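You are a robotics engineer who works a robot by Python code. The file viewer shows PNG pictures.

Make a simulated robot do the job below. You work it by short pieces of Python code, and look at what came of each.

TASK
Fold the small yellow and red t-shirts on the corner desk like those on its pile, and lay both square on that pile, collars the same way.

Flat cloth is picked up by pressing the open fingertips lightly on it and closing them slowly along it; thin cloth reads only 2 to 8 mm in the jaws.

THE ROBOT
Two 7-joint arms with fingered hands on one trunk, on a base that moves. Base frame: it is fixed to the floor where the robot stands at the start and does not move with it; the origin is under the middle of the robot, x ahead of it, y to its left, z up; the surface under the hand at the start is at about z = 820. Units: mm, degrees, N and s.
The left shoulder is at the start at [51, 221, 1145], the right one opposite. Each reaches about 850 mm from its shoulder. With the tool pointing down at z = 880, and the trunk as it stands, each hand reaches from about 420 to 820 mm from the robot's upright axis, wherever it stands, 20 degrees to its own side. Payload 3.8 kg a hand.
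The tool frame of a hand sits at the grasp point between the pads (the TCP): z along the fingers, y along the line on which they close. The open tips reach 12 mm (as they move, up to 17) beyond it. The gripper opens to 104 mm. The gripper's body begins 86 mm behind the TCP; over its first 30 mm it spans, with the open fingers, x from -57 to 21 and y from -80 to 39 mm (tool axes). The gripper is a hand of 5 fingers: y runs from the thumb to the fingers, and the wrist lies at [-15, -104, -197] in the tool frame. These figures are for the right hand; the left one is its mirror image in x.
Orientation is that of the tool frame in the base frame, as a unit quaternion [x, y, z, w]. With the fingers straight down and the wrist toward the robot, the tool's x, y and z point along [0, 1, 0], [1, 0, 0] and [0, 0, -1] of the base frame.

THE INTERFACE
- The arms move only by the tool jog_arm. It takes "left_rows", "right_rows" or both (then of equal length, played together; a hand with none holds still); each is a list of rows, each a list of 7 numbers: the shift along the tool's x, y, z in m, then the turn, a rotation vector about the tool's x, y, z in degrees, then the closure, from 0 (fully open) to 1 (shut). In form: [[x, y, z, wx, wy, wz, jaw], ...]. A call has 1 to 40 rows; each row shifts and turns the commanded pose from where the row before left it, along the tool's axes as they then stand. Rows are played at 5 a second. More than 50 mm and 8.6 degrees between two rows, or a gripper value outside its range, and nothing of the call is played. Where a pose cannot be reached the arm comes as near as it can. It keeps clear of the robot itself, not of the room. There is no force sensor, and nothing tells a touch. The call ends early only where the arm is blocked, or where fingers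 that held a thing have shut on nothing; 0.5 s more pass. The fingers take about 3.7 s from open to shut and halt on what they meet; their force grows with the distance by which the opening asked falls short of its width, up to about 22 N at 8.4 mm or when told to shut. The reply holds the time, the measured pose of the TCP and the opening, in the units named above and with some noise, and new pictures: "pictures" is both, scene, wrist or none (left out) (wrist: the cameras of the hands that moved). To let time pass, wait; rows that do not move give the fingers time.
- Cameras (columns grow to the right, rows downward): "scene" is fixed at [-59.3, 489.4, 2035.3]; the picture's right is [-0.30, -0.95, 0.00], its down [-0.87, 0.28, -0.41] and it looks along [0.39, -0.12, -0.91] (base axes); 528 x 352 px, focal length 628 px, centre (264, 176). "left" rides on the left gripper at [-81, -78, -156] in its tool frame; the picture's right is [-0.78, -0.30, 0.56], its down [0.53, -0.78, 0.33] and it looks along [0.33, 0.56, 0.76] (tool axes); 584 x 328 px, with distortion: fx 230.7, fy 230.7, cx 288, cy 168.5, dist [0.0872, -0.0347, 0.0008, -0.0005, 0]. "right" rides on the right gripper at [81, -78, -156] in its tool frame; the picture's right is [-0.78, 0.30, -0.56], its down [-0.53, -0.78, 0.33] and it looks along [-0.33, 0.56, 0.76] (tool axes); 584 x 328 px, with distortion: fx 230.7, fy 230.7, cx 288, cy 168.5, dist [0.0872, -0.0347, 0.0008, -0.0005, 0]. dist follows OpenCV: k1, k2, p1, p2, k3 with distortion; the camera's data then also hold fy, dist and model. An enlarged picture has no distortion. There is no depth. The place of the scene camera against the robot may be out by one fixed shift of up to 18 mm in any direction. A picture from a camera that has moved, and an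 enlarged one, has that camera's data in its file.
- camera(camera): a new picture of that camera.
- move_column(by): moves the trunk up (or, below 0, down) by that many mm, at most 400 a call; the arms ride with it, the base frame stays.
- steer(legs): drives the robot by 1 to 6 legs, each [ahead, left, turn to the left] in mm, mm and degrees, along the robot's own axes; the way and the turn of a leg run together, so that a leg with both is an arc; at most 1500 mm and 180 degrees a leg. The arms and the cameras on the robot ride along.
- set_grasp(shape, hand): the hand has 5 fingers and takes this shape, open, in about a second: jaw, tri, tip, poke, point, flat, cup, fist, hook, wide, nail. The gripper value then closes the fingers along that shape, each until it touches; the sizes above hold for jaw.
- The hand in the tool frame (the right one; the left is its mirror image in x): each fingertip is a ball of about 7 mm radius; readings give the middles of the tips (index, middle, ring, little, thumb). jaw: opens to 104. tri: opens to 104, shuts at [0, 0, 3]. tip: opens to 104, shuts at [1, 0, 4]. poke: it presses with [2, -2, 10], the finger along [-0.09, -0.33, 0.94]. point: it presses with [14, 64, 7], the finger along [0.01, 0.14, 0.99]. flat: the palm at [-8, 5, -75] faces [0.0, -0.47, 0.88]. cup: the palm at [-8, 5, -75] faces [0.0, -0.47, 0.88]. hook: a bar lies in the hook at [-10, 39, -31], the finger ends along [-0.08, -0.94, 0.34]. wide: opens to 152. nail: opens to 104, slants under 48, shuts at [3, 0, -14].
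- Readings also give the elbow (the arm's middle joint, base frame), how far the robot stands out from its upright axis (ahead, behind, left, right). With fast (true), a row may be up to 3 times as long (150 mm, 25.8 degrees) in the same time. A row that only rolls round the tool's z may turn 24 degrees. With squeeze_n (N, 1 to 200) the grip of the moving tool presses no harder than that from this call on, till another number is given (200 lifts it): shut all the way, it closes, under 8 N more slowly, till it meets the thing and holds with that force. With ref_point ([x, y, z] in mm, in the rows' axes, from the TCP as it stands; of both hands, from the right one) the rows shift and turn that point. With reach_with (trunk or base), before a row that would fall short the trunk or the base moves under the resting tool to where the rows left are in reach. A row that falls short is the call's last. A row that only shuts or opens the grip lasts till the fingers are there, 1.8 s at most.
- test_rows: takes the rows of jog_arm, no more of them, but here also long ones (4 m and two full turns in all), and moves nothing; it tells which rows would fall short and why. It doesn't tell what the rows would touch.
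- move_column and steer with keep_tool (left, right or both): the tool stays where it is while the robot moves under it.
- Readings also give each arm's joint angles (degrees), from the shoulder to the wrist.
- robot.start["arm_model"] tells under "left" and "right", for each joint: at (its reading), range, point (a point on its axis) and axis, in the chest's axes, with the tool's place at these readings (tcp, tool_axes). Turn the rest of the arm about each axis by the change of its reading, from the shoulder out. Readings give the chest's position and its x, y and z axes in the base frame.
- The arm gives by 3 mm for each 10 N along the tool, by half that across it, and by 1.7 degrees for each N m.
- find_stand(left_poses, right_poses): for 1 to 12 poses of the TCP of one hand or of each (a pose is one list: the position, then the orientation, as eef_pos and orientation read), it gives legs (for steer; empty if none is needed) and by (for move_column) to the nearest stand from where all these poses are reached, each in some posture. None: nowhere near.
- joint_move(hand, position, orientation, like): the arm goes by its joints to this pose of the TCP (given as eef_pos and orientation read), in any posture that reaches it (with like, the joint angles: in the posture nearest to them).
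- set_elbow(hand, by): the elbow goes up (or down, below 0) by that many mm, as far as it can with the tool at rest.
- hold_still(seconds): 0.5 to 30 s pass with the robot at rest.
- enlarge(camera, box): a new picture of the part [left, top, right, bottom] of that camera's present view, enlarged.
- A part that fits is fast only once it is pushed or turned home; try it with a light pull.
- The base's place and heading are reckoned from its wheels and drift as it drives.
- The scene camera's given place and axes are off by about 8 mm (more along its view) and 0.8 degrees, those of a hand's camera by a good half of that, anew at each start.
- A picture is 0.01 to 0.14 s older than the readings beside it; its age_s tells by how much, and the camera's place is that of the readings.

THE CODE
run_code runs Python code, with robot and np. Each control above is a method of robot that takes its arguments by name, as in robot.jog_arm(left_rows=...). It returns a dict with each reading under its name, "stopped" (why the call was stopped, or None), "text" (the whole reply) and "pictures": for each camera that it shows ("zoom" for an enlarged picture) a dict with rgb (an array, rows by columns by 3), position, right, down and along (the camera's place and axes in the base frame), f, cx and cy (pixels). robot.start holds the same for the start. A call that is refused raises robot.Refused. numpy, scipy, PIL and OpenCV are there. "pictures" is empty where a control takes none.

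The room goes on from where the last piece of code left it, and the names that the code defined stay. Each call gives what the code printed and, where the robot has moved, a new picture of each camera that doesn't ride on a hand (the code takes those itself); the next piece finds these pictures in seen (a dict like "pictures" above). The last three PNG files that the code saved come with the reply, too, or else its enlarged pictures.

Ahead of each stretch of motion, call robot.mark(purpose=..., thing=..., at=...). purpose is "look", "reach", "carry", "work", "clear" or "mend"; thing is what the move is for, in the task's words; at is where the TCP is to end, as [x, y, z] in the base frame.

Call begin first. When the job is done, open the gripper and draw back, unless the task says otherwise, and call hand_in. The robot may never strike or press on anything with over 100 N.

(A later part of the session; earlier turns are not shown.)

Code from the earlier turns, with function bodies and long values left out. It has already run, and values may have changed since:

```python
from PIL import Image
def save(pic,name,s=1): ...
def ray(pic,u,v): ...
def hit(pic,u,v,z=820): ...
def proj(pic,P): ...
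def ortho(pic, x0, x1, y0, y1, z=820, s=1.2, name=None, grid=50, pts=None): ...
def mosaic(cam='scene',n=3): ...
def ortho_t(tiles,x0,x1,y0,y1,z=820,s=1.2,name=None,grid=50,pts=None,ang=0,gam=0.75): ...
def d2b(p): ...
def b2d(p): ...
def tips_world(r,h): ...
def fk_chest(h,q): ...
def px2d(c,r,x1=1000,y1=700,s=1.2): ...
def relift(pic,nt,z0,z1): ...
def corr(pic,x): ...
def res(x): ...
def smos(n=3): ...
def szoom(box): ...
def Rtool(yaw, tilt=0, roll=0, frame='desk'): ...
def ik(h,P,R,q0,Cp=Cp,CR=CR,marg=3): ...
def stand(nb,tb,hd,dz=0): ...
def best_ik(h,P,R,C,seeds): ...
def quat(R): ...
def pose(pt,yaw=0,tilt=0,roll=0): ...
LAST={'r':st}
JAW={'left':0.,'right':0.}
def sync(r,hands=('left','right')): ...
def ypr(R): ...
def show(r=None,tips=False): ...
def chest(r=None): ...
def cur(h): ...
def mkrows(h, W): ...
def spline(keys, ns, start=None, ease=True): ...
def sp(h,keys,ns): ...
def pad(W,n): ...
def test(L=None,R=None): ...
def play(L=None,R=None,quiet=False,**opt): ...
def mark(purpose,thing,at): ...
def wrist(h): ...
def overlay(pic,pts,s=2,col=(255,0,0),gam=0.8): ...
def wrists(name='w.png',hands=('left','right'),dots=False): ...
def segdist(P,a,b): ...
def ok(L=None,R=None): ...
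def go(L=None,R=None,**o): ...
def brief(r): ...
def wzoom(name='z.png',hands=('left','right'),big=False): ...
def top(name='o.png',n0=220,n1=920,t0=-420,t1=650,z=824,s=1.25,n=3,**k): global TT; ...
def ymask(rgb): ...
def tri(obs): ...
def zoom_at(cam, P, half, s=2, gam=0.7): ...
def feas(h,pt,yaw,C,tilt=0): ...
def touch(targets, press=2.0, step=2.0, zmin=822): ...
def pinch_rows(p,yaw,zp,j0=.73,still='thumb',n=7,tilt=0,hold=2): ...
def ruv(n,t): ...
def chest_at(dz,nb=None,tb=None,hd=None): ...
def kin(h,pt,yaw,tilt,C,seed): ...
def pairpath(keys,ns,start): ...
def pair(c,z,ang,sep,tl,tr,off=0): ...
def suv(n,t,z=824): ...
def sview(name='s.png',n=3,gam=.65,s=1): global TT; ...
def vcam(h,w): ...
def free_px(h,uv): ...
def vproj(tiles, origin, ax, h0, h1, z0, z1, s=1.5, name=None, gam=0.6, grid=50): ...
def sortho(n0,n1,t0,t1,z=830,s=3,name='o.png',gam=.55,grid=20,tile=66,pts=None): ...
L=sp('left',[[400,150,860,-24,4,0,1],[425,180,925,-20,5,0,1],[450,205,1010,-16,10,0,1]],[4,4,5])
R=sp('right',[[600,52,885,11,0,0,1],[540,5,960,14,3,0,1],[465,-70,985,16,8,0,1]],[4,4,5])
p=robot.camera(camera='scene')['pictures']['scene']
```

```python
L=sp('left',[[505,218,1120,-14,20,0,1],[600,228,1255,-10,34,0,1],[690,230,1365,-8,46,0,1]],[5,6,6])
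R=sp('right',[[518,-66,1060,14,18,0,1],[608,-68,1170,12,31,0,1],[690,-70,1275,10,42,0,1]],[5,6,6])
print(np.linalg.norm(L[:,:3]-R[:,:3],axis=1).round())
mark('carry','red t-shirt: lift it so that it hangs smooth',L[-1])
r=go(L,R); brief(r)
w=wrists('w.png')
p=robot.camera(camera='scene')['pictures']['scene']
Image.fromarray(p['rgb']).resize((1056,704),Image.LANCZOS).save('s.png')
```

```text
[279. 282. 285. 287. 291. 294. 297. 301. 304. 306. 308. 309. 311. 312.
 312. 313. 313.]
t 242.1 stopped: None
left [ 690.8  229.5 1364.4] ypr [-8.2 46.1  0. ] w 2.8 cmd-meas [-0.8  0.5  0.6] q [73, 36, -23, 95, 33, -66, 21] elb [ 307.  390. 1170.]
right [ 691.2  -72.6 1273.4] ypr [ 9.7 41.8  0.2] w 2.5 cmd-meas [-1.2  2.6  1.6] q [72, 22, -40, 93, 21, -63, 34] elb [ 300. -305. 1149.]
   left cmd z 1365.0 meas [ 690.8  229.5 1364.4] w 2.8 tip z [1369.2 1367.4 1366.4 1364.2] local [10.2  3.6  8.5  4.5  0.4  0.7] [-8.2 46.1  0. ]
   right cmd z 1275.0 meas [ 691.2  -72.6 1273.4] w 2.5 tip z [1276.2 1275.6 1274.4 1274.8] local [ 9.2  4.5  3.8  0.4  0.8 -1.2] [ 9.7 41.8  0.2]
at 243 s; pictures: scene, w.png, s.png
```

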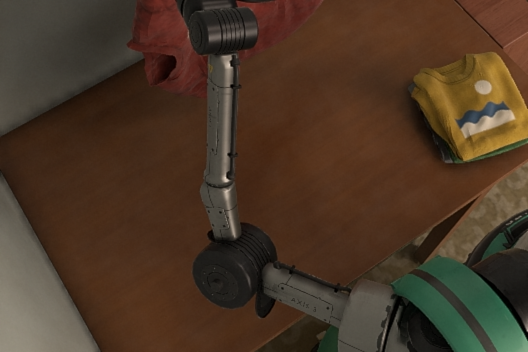

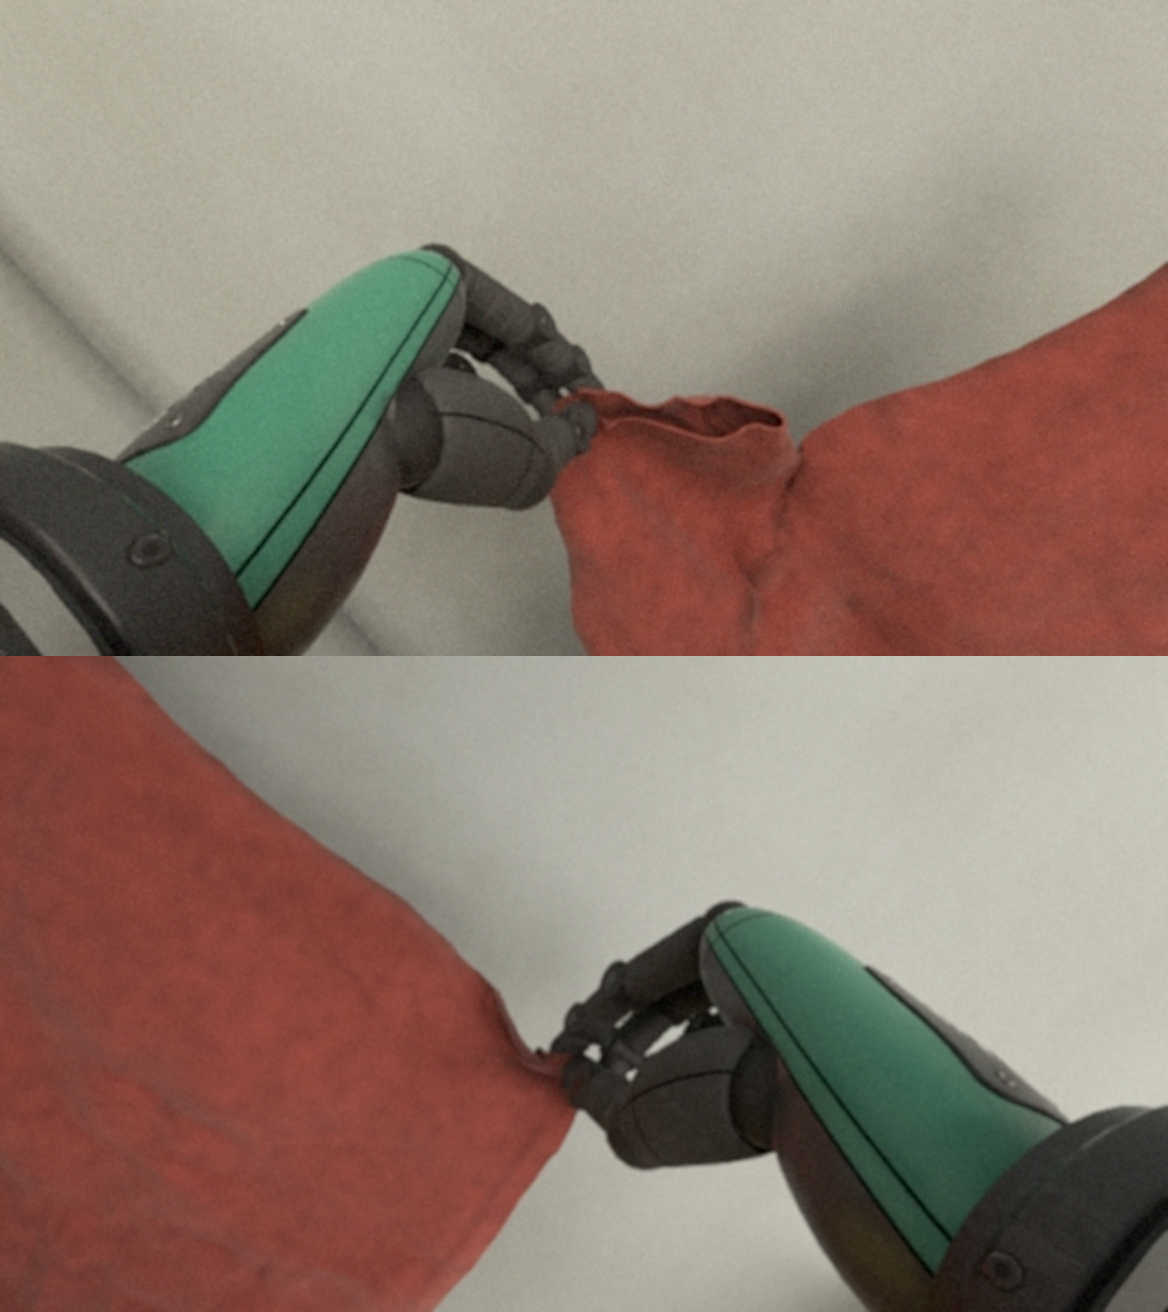

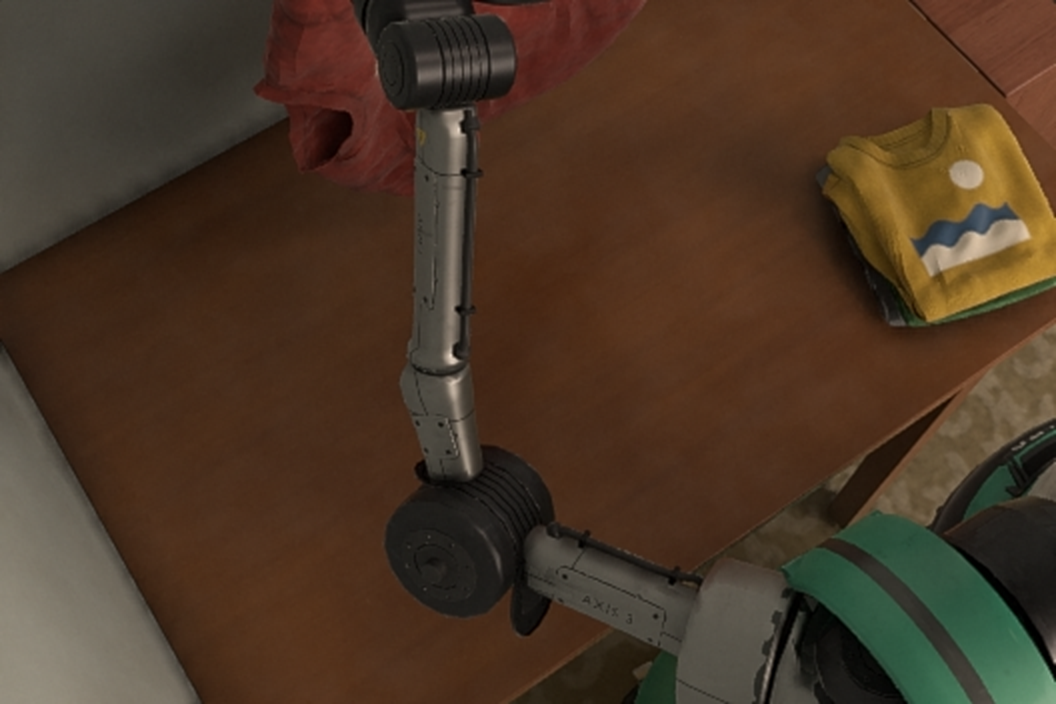

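```python
z=szoom([100,0,350,166]); Image.fromarray(z['rgb']).resize((1250,830),Image.LANCZOS).save('s.png')
```

```text
at 244 s; pictures: s.png
```

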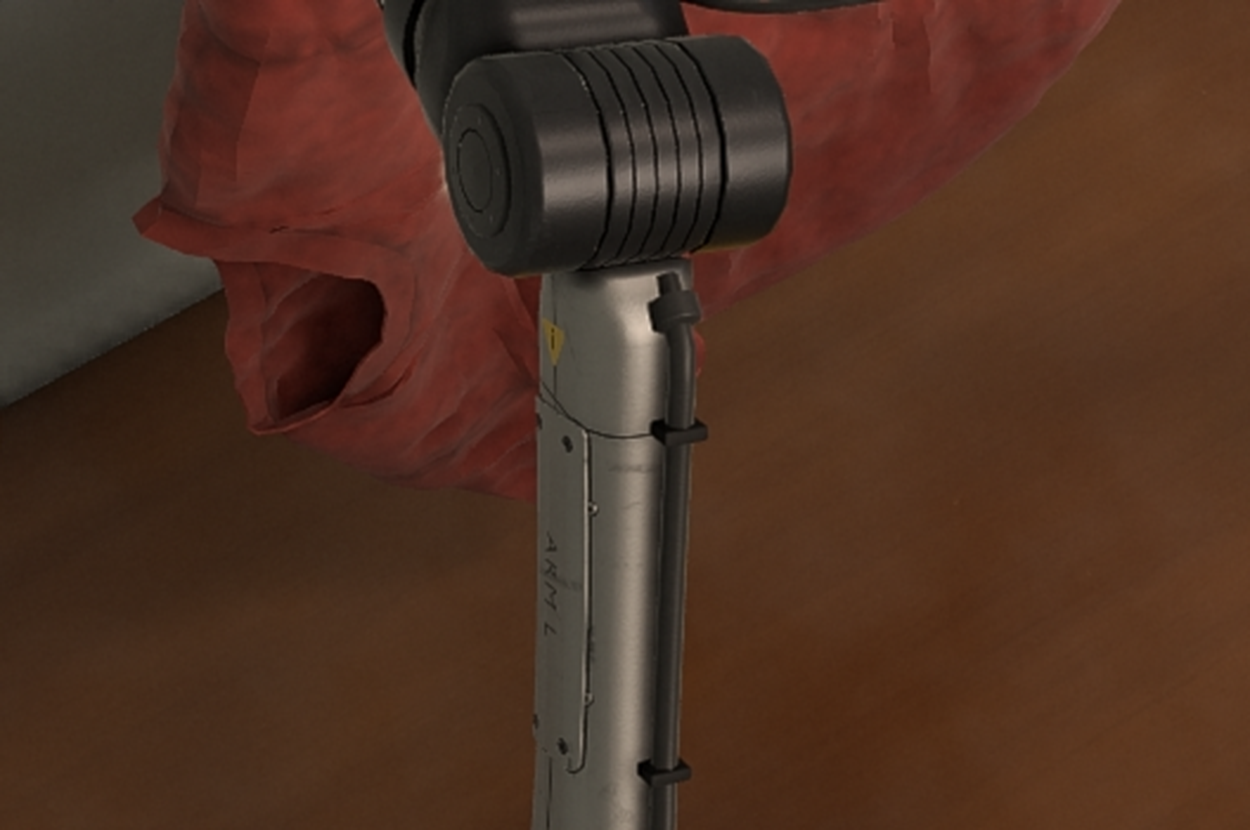

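```python
Ts=[szoom([a,b,a+120,b+80]) for a in (110,220) for b in (0,60)]
im1=vproj(Ts,(700,0),90,-200,450,800,1400,s=1.2)
wl=mosaic('left',2); wr=mosaic('right',2)
im2=vproj(wl+wr,(700,0),90,-200,450,800,1400,s=1.2)
Image.fromarray(np.hstack([im1,im2])).save('v.png')
```

```text
at 244 s; pictures: v.png
```

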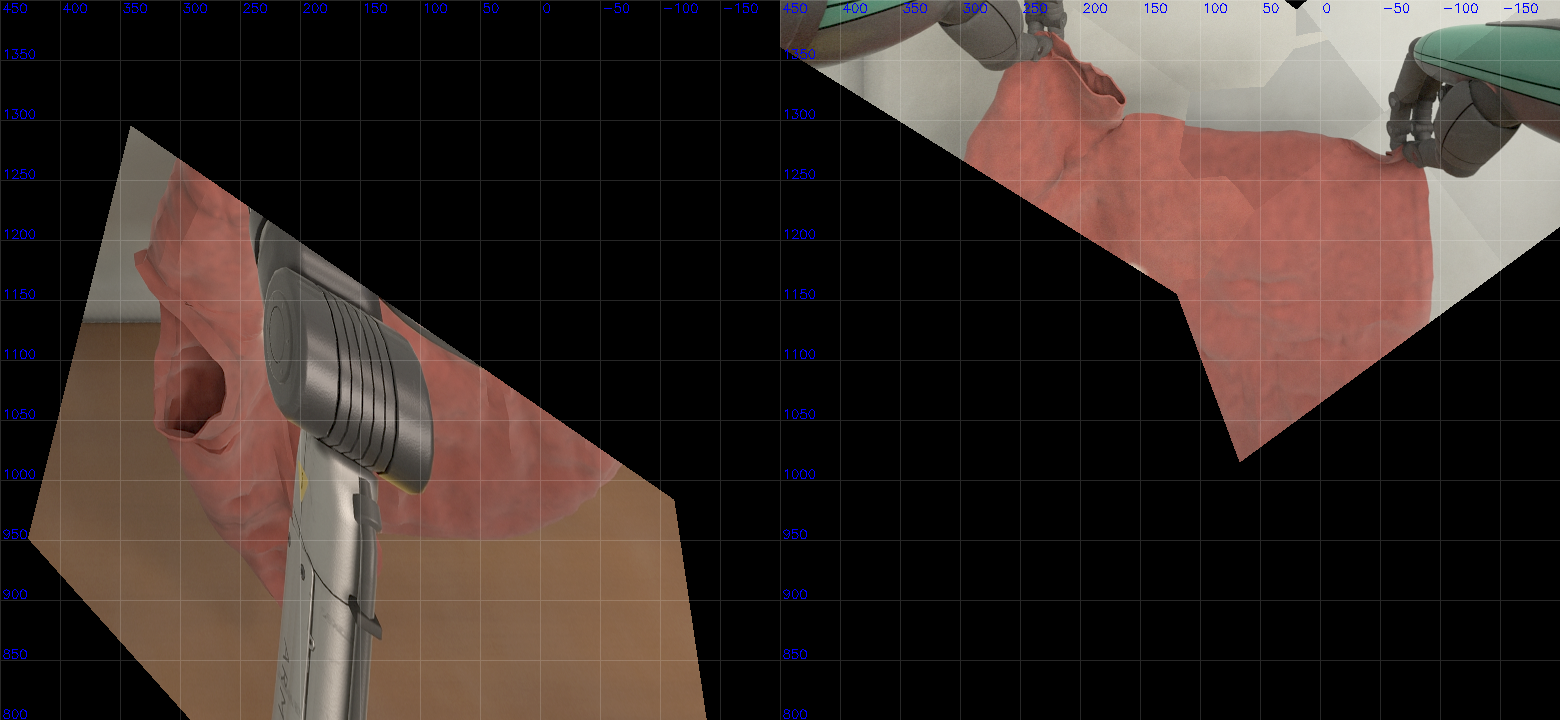

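```python
z=szoom([240,0,345,70]); a=overlay(z,None,s=2,gam=.6)
Image.fromarray(a).save('s.png')
z2=robot.enlarge(camera='right',box=[0,130,352,328])['pictures']['zoom']
Image.fromarray(overlay(z2,None,s=2,gam=.7)).save('z.png')
z3=robot.enlarge(camera='left',box=[232,130,584,328])['pictures']['zoom']
Image.fromarray(overlay(z3,None,s=2,gam=.7)).save('z3.png')
```

```text
at 244 s; pictures: s.png, z.png, z3.png
```

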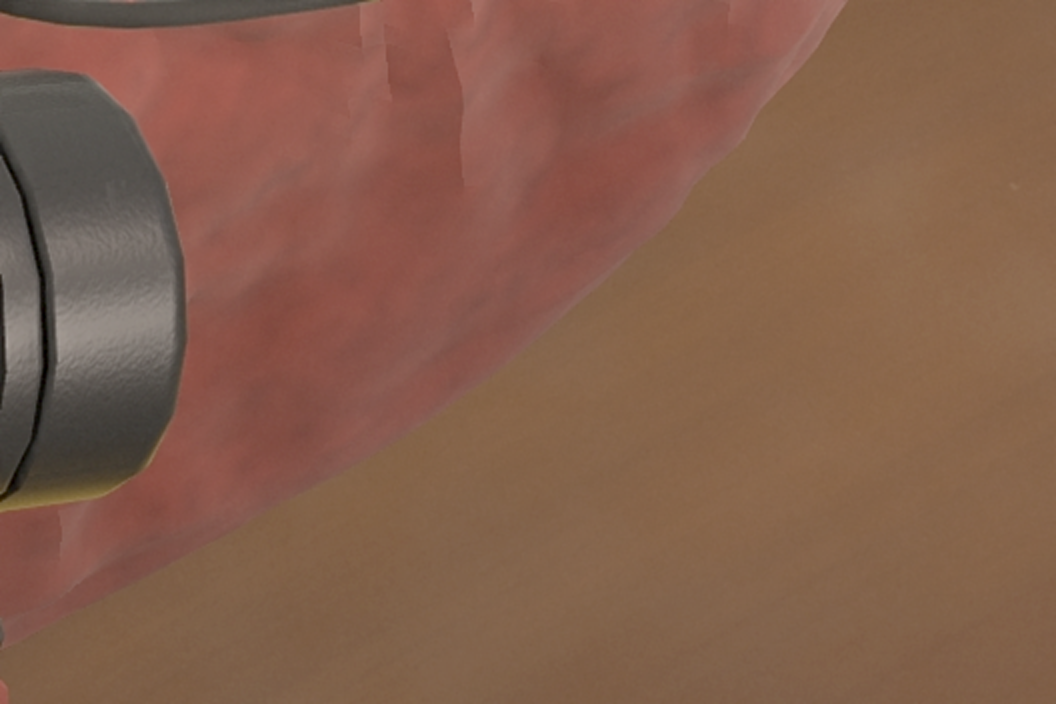

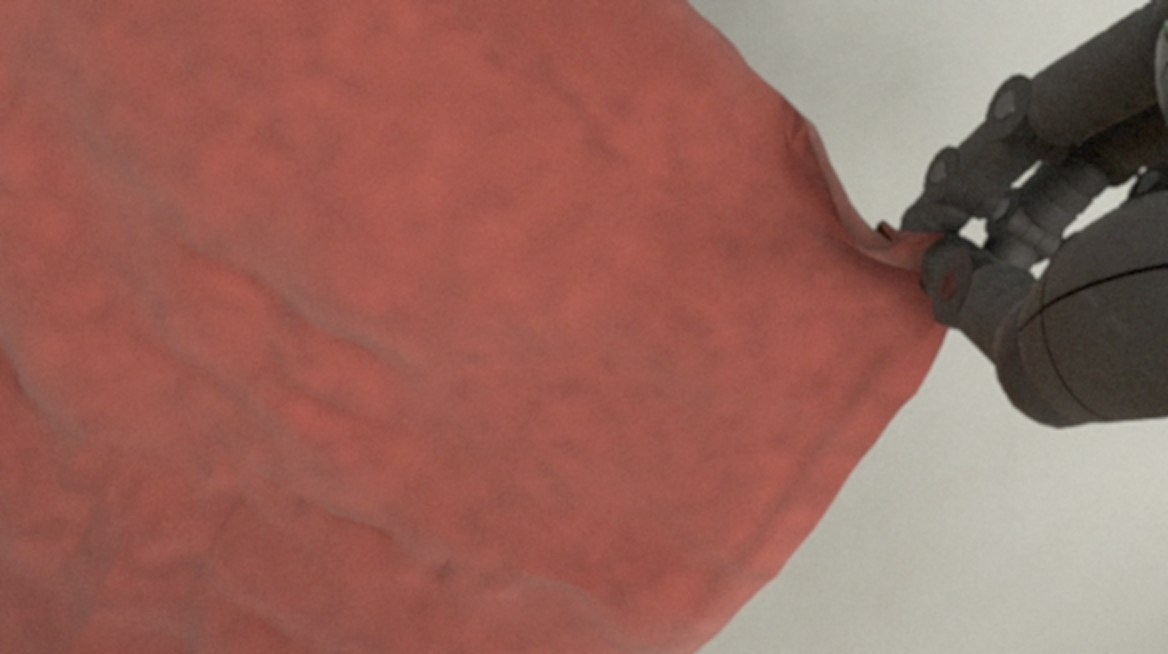

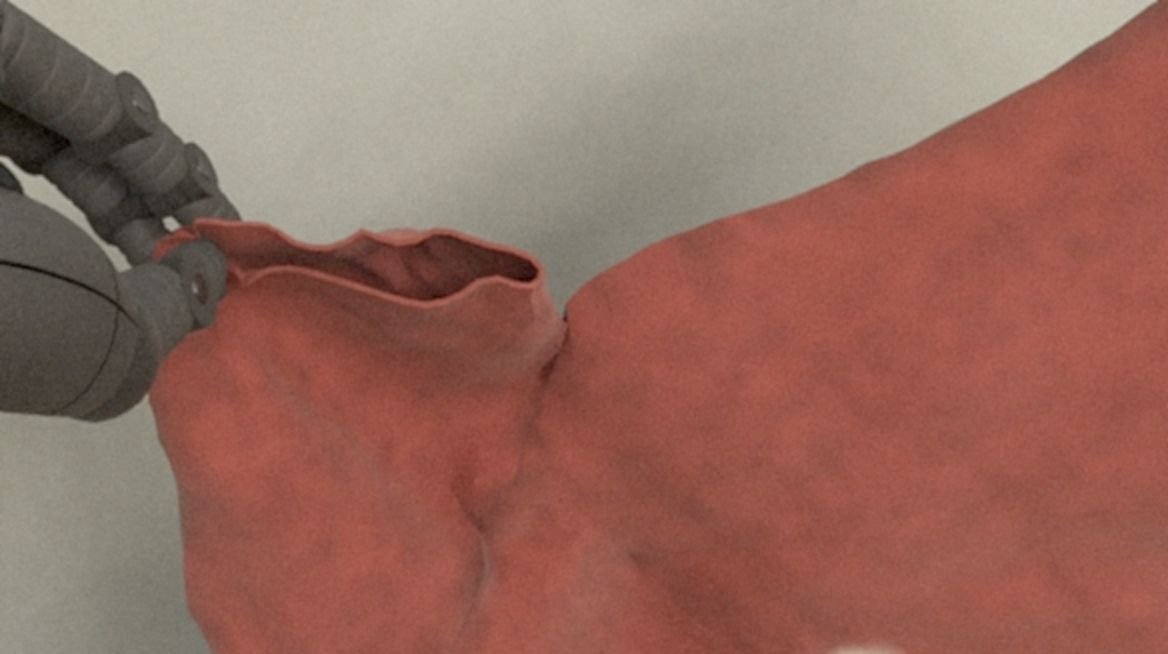

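```python
KL=[[775,232,1368,-6,52,0,1],[812,232,1340,-6,52,0,1],[775,232,1280,-7,46,0,1],[650,232,1160,-10,30,0,1],[520,232,1045,-14,12,0,1],[425,232,965,-16,0,0,1],[375,232,925,-16,-4,0,1]]
KR=[[775,-70,1278,8,46,0,1],[812,-70,1250,8,46,0,1],[775,-70,1190,9,42,0,1],[650,-70,1070,12,28,0,1],[525,-70,960,15,14,0,1],[450,-70,897,16,8,0,1],[425,-70,878,16,6,0,1]]
ns=[4,3,3,6,6,5,3]
L=sp('left',KL,ns); R=sp('right',KR,ns)
print(np.linalg.norm(L[:,:3]-R[:,:3],axis=1).round())
print(ok(L,R))
rows={h+'_rows':np.array(mkrows(h,W)[0]).tolist() for h,W in(('left',L),('right',R))}
print(robot.test_rows(**rows)['text'])
print(LAST['r']['text'])
```

```text
[314. 315. 315. 315. 315. 315. 315. 315. 315. 315. 315. 315. 315. 315.
 315. 315. 315. 315. 315. 315. 314. 314. 313. 313. 312. 311. 311. 310.
 310. 310.]
True
every row is in reach
left fingertips at the last pose, as now bent (base frame): [[304.0, 323.0, 920.0], [303.0, 340.0, 920.0], [297.0, 357.0, 925.0], [300.0, 372.0, 937.0], [295.0, 330.0, 925.0]]
right fingertips at the last pose, as now bent (base frame): [[431.0, 66.0, 875.0], [435.0, 46.0, 877.0], [444.0, 31.0, 878.0], [452.0, 19.0, 890.0], [427.0, 55.0, 879.0]]
time: 242.1
left_eef_pos: [597.2, 416.3, 1364.4]
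left_orientation: [0.602, 0.696, 0.296, 0.256]
left_width: 2.8
left_shape: jaw
left_fingertips: [[-5.8, 10.2, 3.6], [10.7, 8.5, 4.5], [28.0, 2.7, -0.1], [43.2, 4.7, -11.4], [1.0, 0.4, 0.7]]
left_joint angles: [73.0, 35.9, -23.4, 95.0, 32.6, -66.1, 21.0]
left_elbow: [184.1, 461.0, 1169.8]
right_eef_pos: [683.4, 126.7, 1273.4]
right_orientation: [0.493, 0.793, 0.304, 0.187]
right_width: 2.5
right_shape: jaw
right_fingertips: [[8.3, 9.2, 4.5], [-9.2, 3.8, 0.4], [-27.3, 1.7, 0.1], [-41.1, 4.8, -11.3], [2.2, 0.8, -1.2]]
right_joint angles: [72.0, 21.5, -39.8, 92.7, 20.8, -63.2, 33.7]
right_elbow: [374.2, -207.1, 1149.1]
left joints allow a turn about the tool's z of: [100.0, -140.0]
right joints allow a turn about the tool's z of: [120.0, -110.0]
trunk travel left (down, up): [-304.0, 152.0]
robot x, y, heading: [14.1, 26.2, 13.6]
stands out: [700.0, 350.0, 460.0, 390.0]
chest position: [3.3, 24.8, 1232.8]
chest axes: [[0.9708, 0.2313, -0.0628], [-0.2318, 0.9728, -0.0001], [0.0611, 0.0146, 0.998]]
at 244 s; pictures: scene
```

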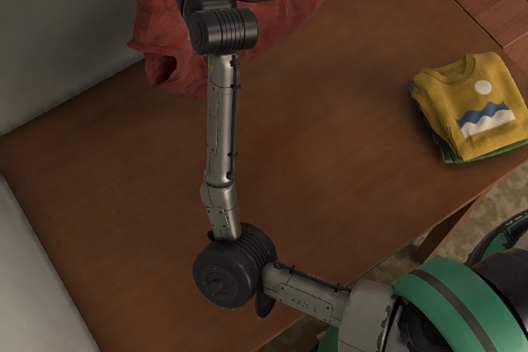

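```python
mark('carry','red t-shirt: lay it flat, front down',L[26])
r=go(L[:27],R[:27]); brief(r)
T=top('o.png',s=1.1)
w=wrists('w.png')
```

```text
t 250.2 stopped: None
left [424.9 231.4 964.8] ypr [-15.9   0.2  -0. ] w 2.5 cmd-meas [0.1 0.6 0.2] q [3, 71, -10, 138, 47, -68, 39] elb [ 104.  514. 1130.]
right [449.6 -71.  896.5] ypr [16.   7.8  0.4] w 2.5 cmd-meas [0.4 1.  0.5] q [28, 43, -51, 126, 16, -69, 45] elb [ 141. -388. 1029.]
   left cmd z 965.0 meas [424.9 231.4 964.8] w 2.5 tip z [961.2 960.3 964.9 964.1] local [10.2  3.6  8.5  4.5  0.4  0.7] [-15.9   0.2  -0. ]
   right cmd z 897.0 meas [449.6 -71.  896.5] w 2.5 tip z [893.3 895.  896.5 897.8] local [ 9.2  4.5  4.1  2.   2.2 -1. ] [16.   7.8  0.4]
at 251 s; pictures: scene, o.png, w.png
```

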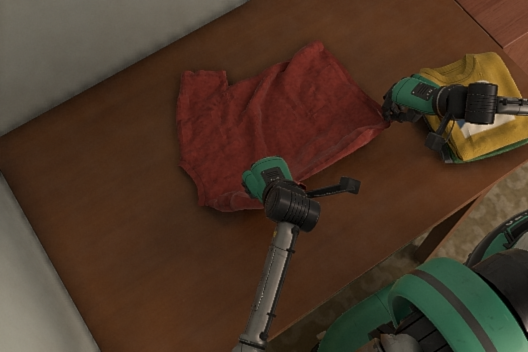

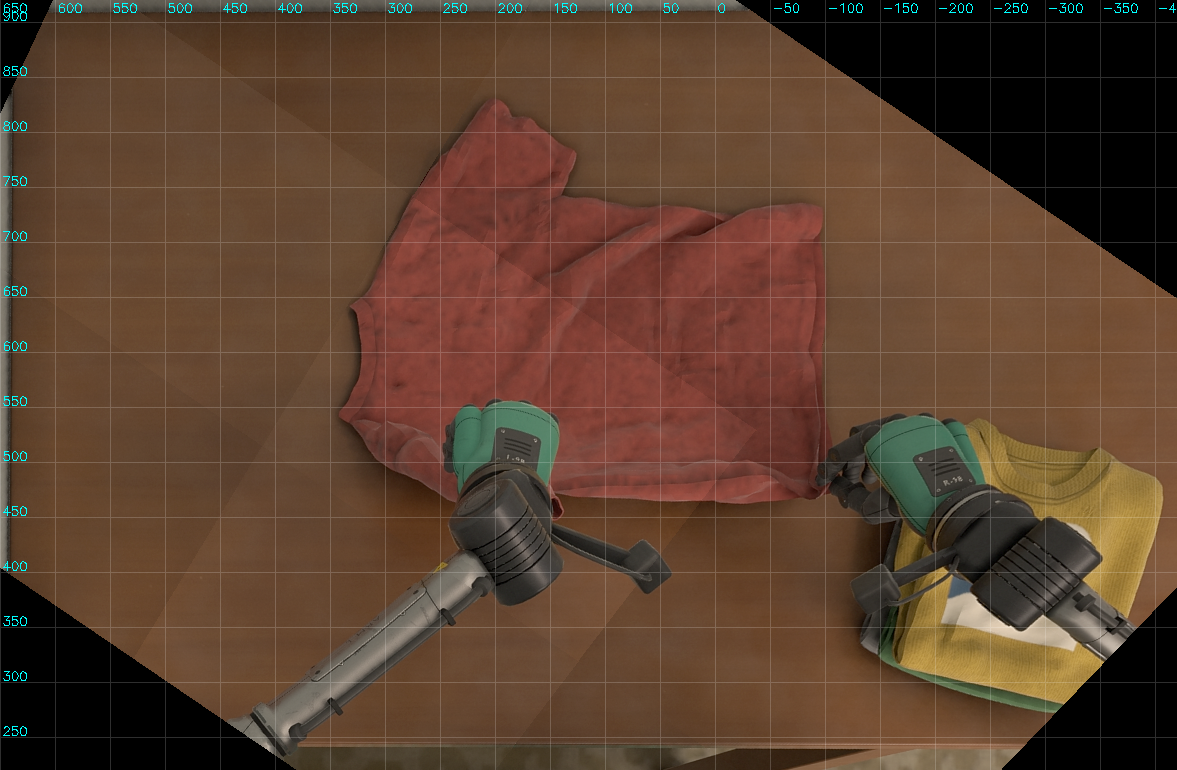

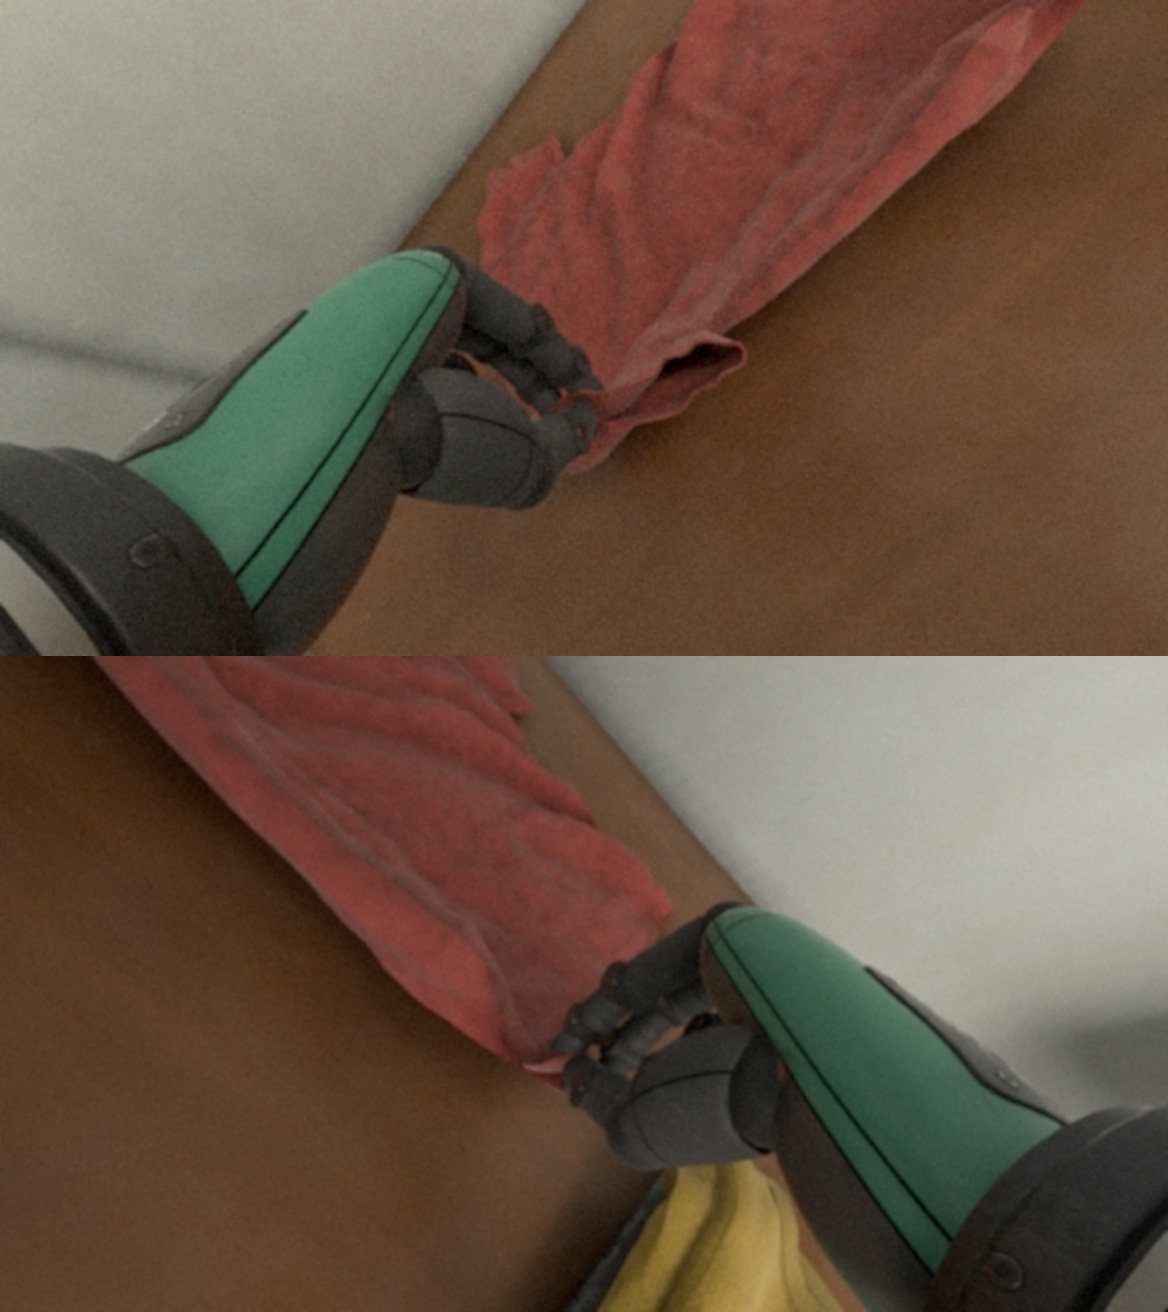

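```python
L=sp('left',[[385,235,938,-16,-7,0,1],[348,238,918,-16,-12,0,1]],[3,4])
R=sp('right',[[425,-74,884,16,5,0,1],[400,-77,874,16,2,0,1]],[3,4])
print(np.linalg.norm(L[:,:3]-R[:,:3],axis=1).round())
print(robot.start['arm_model']['left'].keys() if isinstance(robot.start['arm_model']['left'],dict) else '')
mark('carry','red t-shirt: draw it smooth and into reach',L[-1])
r=go(L,R); brief(r)
Ts=sortho(380,860,-130,380,z=825,s=2.2,name='o.png',tile=88)
w=wrists('w.png')
```

```text
[312. 314. 316. 318. 320. 321. 322.]
dict_keys(['at', 'range', 'point', 'axis', 'slides', 'tcp', 'tool_axes'])
t 252.4 stopped: None
left [348.5 237.  917.7] ypr [-16.  -11.9  -0. ] w 2.5 cmd-meas [-0.5  1.   0.3] q [-11, 78, -6, 143, 49, -68, 44] elb [  89.  525. 1162.]
right [399.8 -77.6 873.5] ypr [15.9  2.   0.1] w 2.5 cmd-meas [0.2 0.6 0.5] q [24, 46, -52, 130, 16, -72, 47] elb [ 120. -398. 1030.]
   left cmd z 918.0 meas [348.5 237.  917.7] w 2.5 tip z [912.1 911.5 917.2 916.9] local [10.2  3.6  8.5  4.5  0.4  0.7] [-16.  -11.9  -0. ]
   right cmd z 874.0 meas [399.8 -77.6 873.5] w 2.5 tip z [869.3 871.6 873.4 874.6] local [ 9.2  4.5  4.1  2.   2.2 -1. ] [15.9  2.   0.1]
at 253 s; pictures: scene, o.png, w.png
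```

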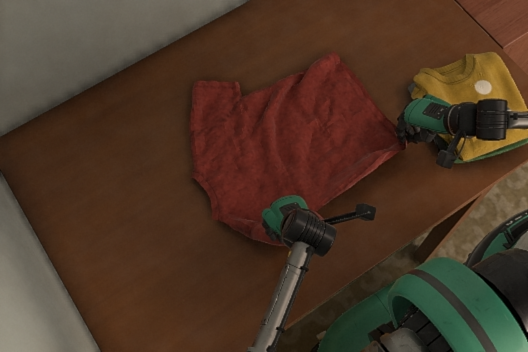

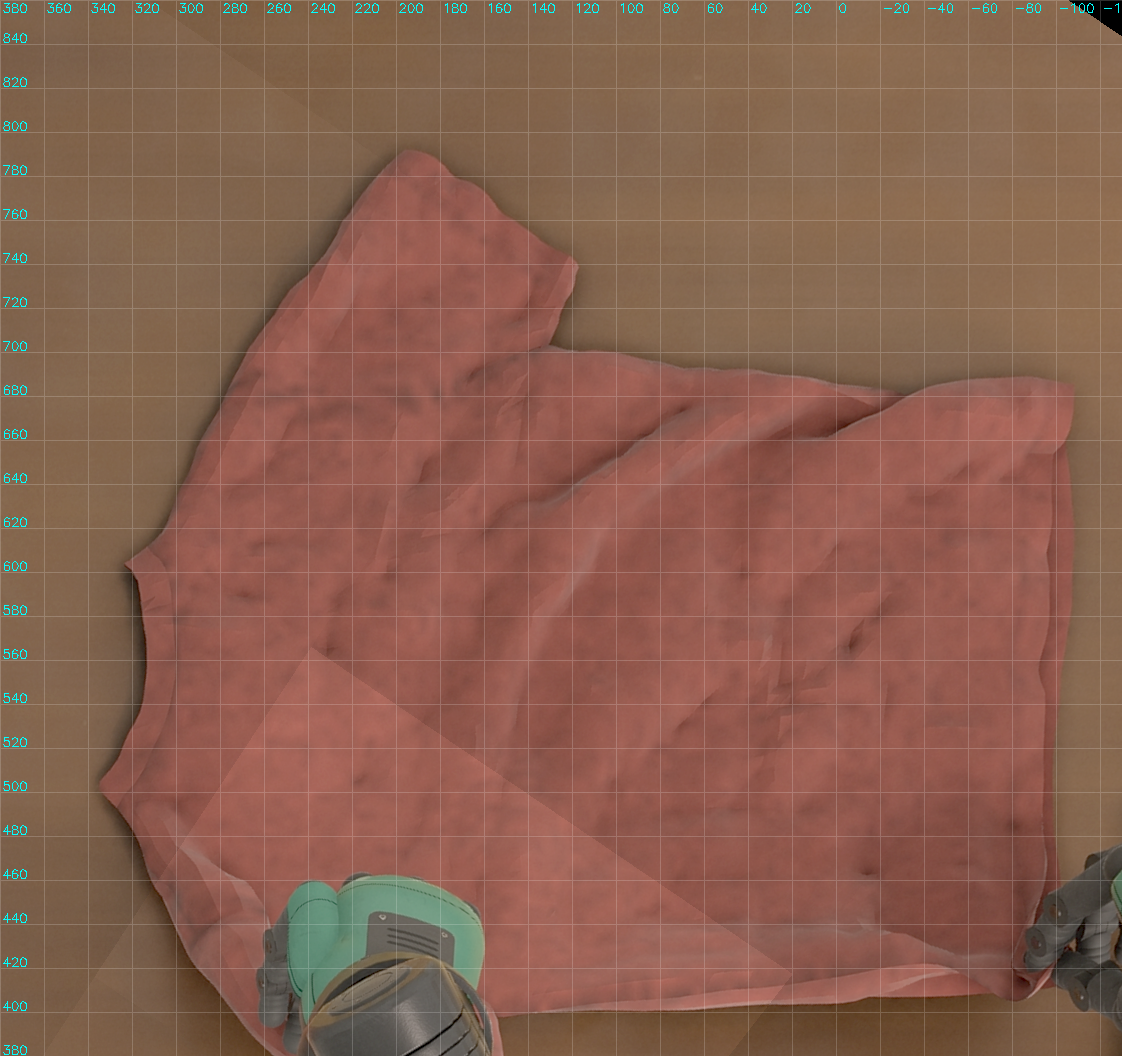

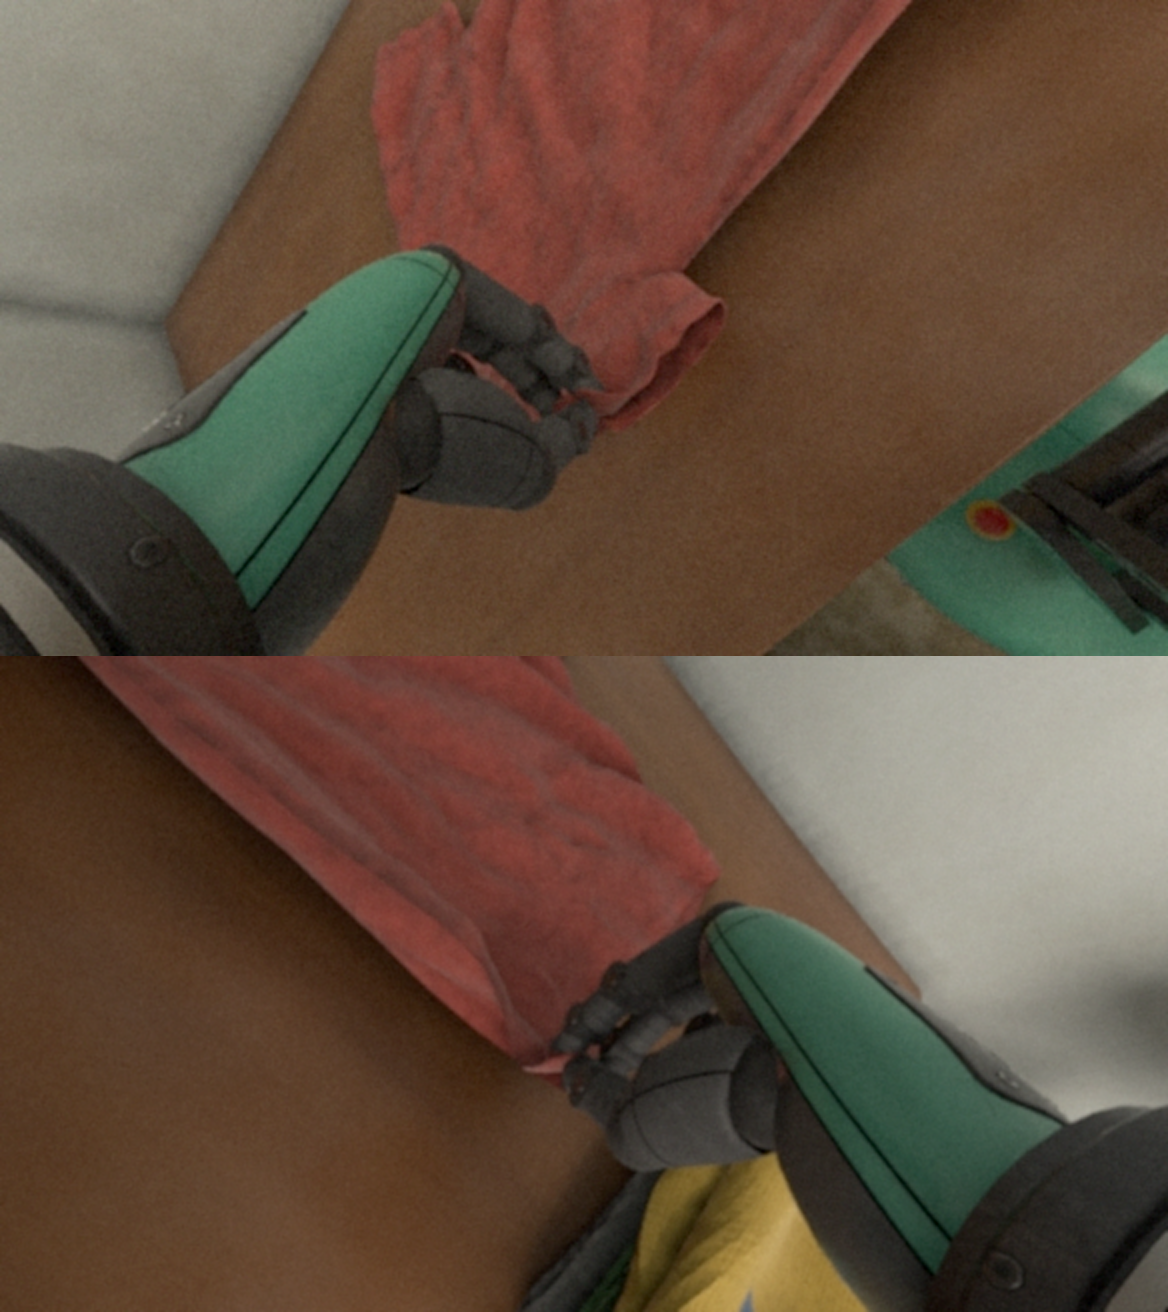

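```python
L=sp('left',[[400,233,955,-16,-12,0,1],[462,227,976,-14,-14,0,1],[535,221,955,-11,-18,0,1],[580,218,905,-9,-21,0,1],[594,217,866,-8,-22,0,1]],[3,3,4,3,3])
R=sp('right',[[420,-78,883,16,-1,0,1],[447,-79,888,15,-6,0,1],[470,-80,880,13,-13,0,1],[482,-81,866,11,-18,0,1],[486,-81,856,10,-20,0,1]],[3,3,4,3,3])
print(np.linalg.norm(L[:,:3]-R[:,:3],axis=1).round())
mark('work','red t-shirt: fold the near side in',L[-1])
r=go(L,R); brief(r)
Ts=sortho(380,860,-130,380,z=828,s=2.2,name='o.png',tile=88)
w=wrists('w.png')
```

```text
[321. 320. 320. 319. 319. 319. 318. 317. 317. 317. 317. 317. 317. 317.
 317. 317.]
t 256.4 stopped: None
left [595.2 216.8 865.8] ypr [ -8.2 -21.7   0.1] w 2.2 cmd-meas [-1.2  0.2  0.2] q [49, 30, -40, 74, 43, -83, 18] elb [ 271.  361. 1063.]
right [486.1 -82.1 855.2] ypr [  9.9 -19.9   0.3] w 2.5 cmd-meas [-0.1  1.1  0.8] q [43, 27, -52, 96, 37, -87, 36] elb [ 217. -324. 1034.]
   left cmd z 866.0 meas [595.2 216.8 865.8] w 2.2 tip z [858.7 858.5 864.9 865. ] local [10.2  3.6  8.5  4.5  0.4  0.7] [ -8.2 -21.7   0.1]
   right cmd z 856.0 meas [486.1 -82.1 855.2] w 2.5 tip z [847.9 851.9 854.4 855.4] local [ 9.2  4.5  4.1  2.   2.2 -1. ] [  9.9 -19.9   0.3]
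at 256 s; pictures: scene, o.png, w.png
```

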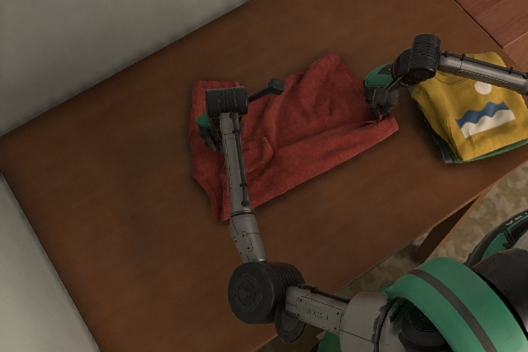

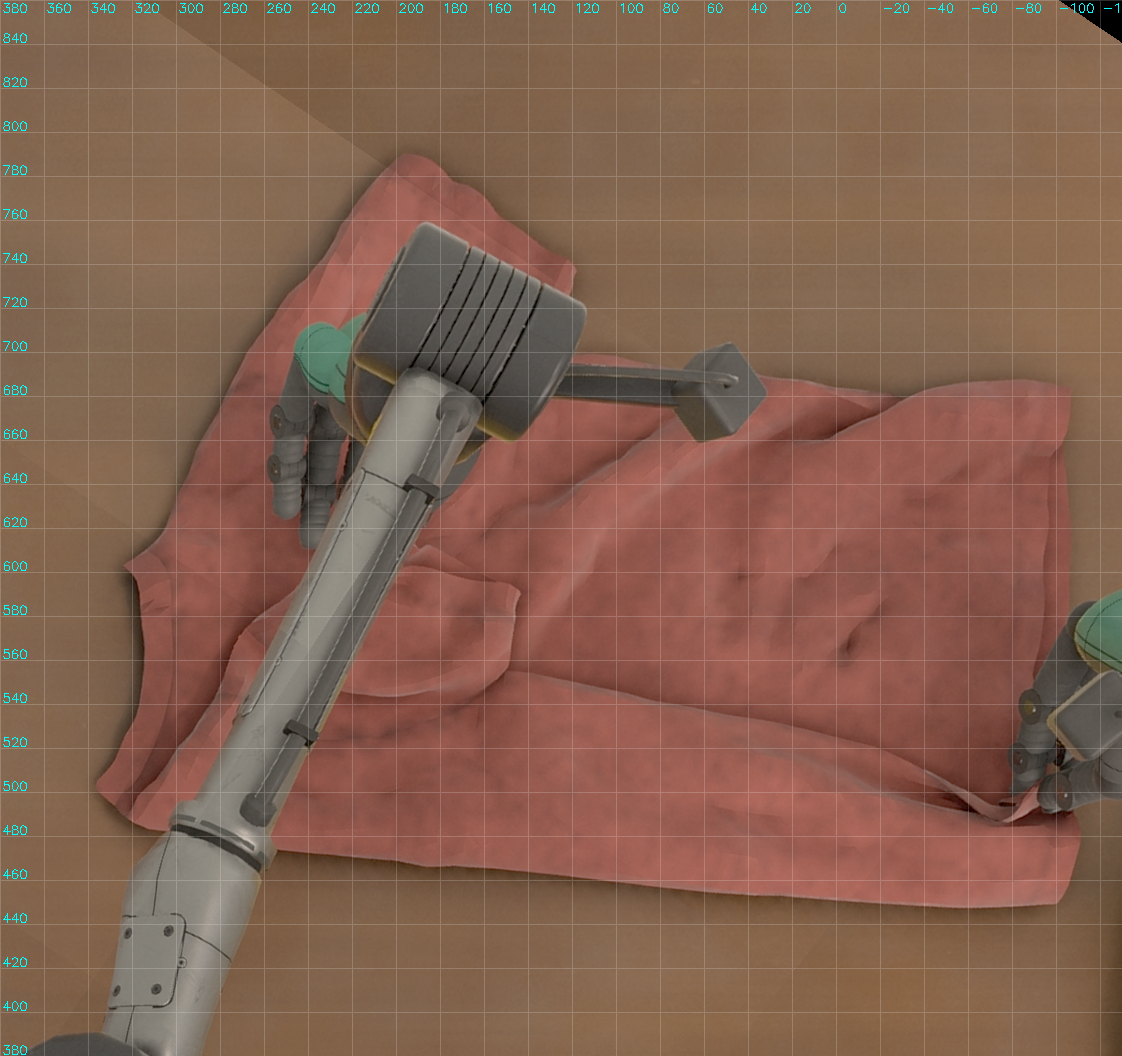

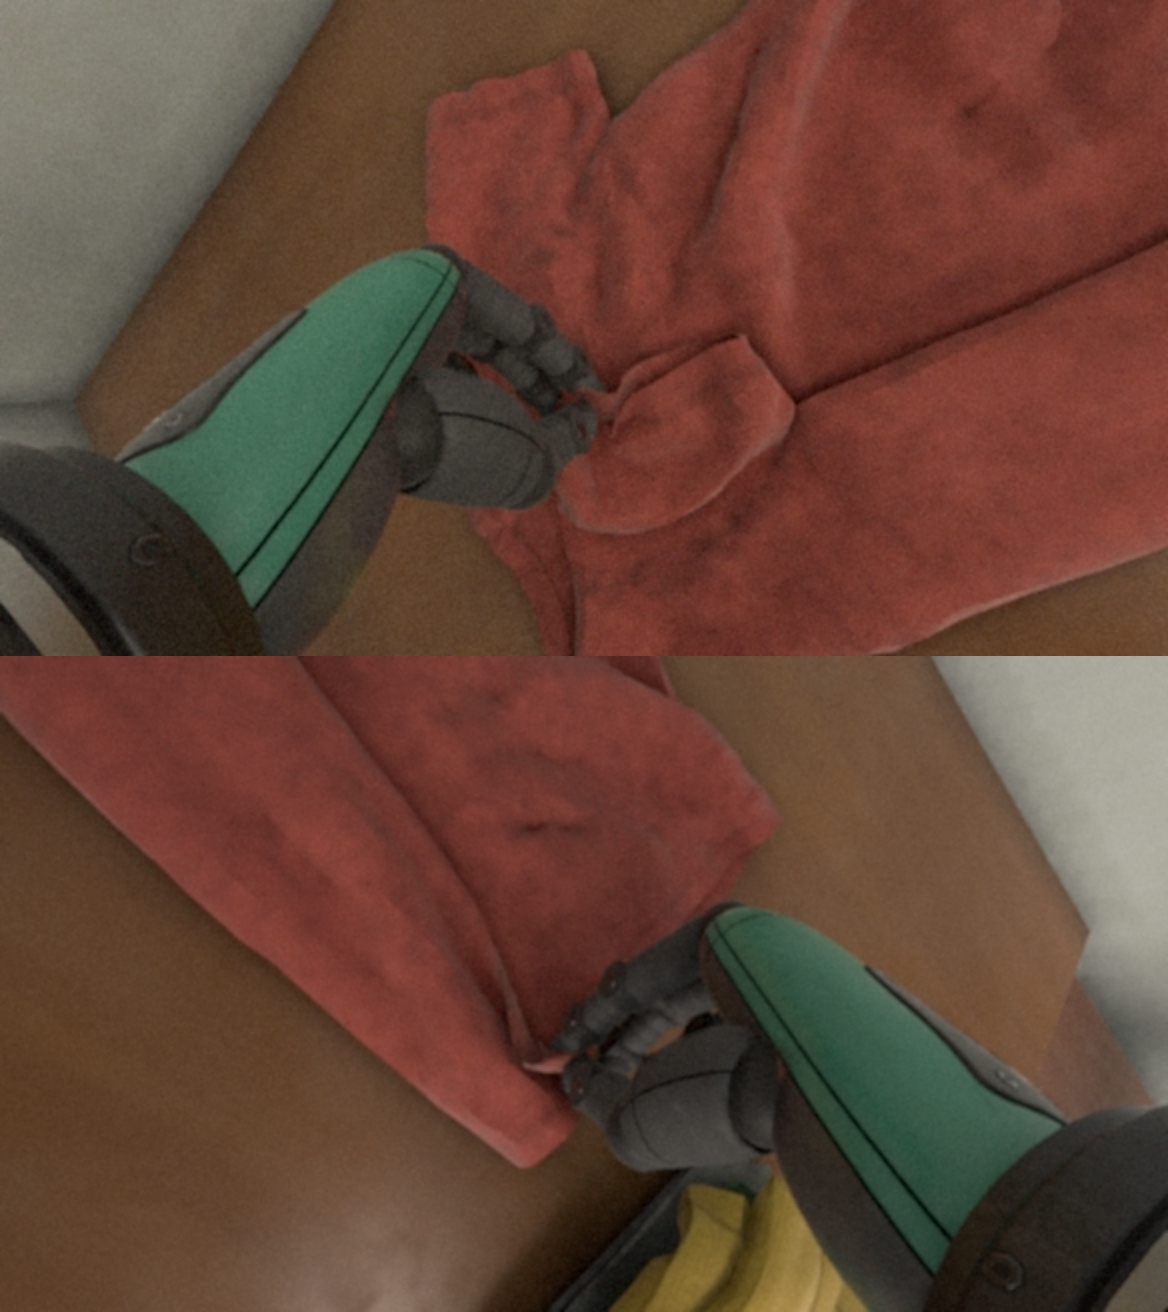

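```python
L=sp('left',[[560,220,905,-9,-20,0,1],[495,226,945,-12,-16,0,1],[436,230,948,-15,-13,0,1],[480,226,932,-13,-16,0,1],[540,221,900,-10,-20,0,1],[575,219,862,-8,-22,0,1]],[3,4,4,3,4,4])
R=sp('right',[[480,-81,864,10,-18,0,1],[462,-80,876,12,-13,0,1],[446,-79,880,14,-9,0,1],[460,-80,874,13,-12,0,1],[478,-81,863,11,-17,0,1],[488,-81,853,10,-20,0,1]],[3,4,4,3,4,4])
print(np.linalg.norm(L[:,:3]-R[:,:3],axis=1).round())
mark('mend','red t-shirt: lay the near fold on its line',L[-1])
r=go(L,R); brief(r)
Ts=sortho(380,860,-130,380,z=828,s=2.2,name='o.png',tile=88)
w=wrists('w.png')
```

```text
[316. 315. 314. 314. 315. 315. 315. 315. 316. 316. 317. 316. 314. 312.
 311. 311. 310. 311. 311. 311. 312. 312.]
t 261.2 stopped: None
left [575.7 218.4 861.8] ypr [ -8.1 -22.2   0.2] w 2.2 cmd-meas [-0.7  0.6  0.2] q [46, 33, -39, 80, 43, -84, 20] elb [ 258.  373. 1057.]
right [487.7 -82.5 852.3] ypr [  9.9 -20.   -0.1] w 1.4 cmd-meas [0.3 1.5 0.7] q [43, 27, -52, 96, 37, -87, 35] elb [ 217. -322. 1033.]
   left cmd z 862.0 meas [575.7 218.4 861.8] w 2.2 tip z [854.6 854.4 860.9 861. ] local [10.2  3.6  8.5  4.5  0.4  0.7] [ -8.1 -22.2   0.2]
   right cmd z 853.0 meas [487.7 -82.5 852.3] w 1.4 tip z [844.9 849.  851.7 852.5] local [ 9.2  4.5  4.1  2.   2.2 -1. ] [  9.9 -20.   -0.1]
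at 261 s; pictures: scene, o.png, w.png
```

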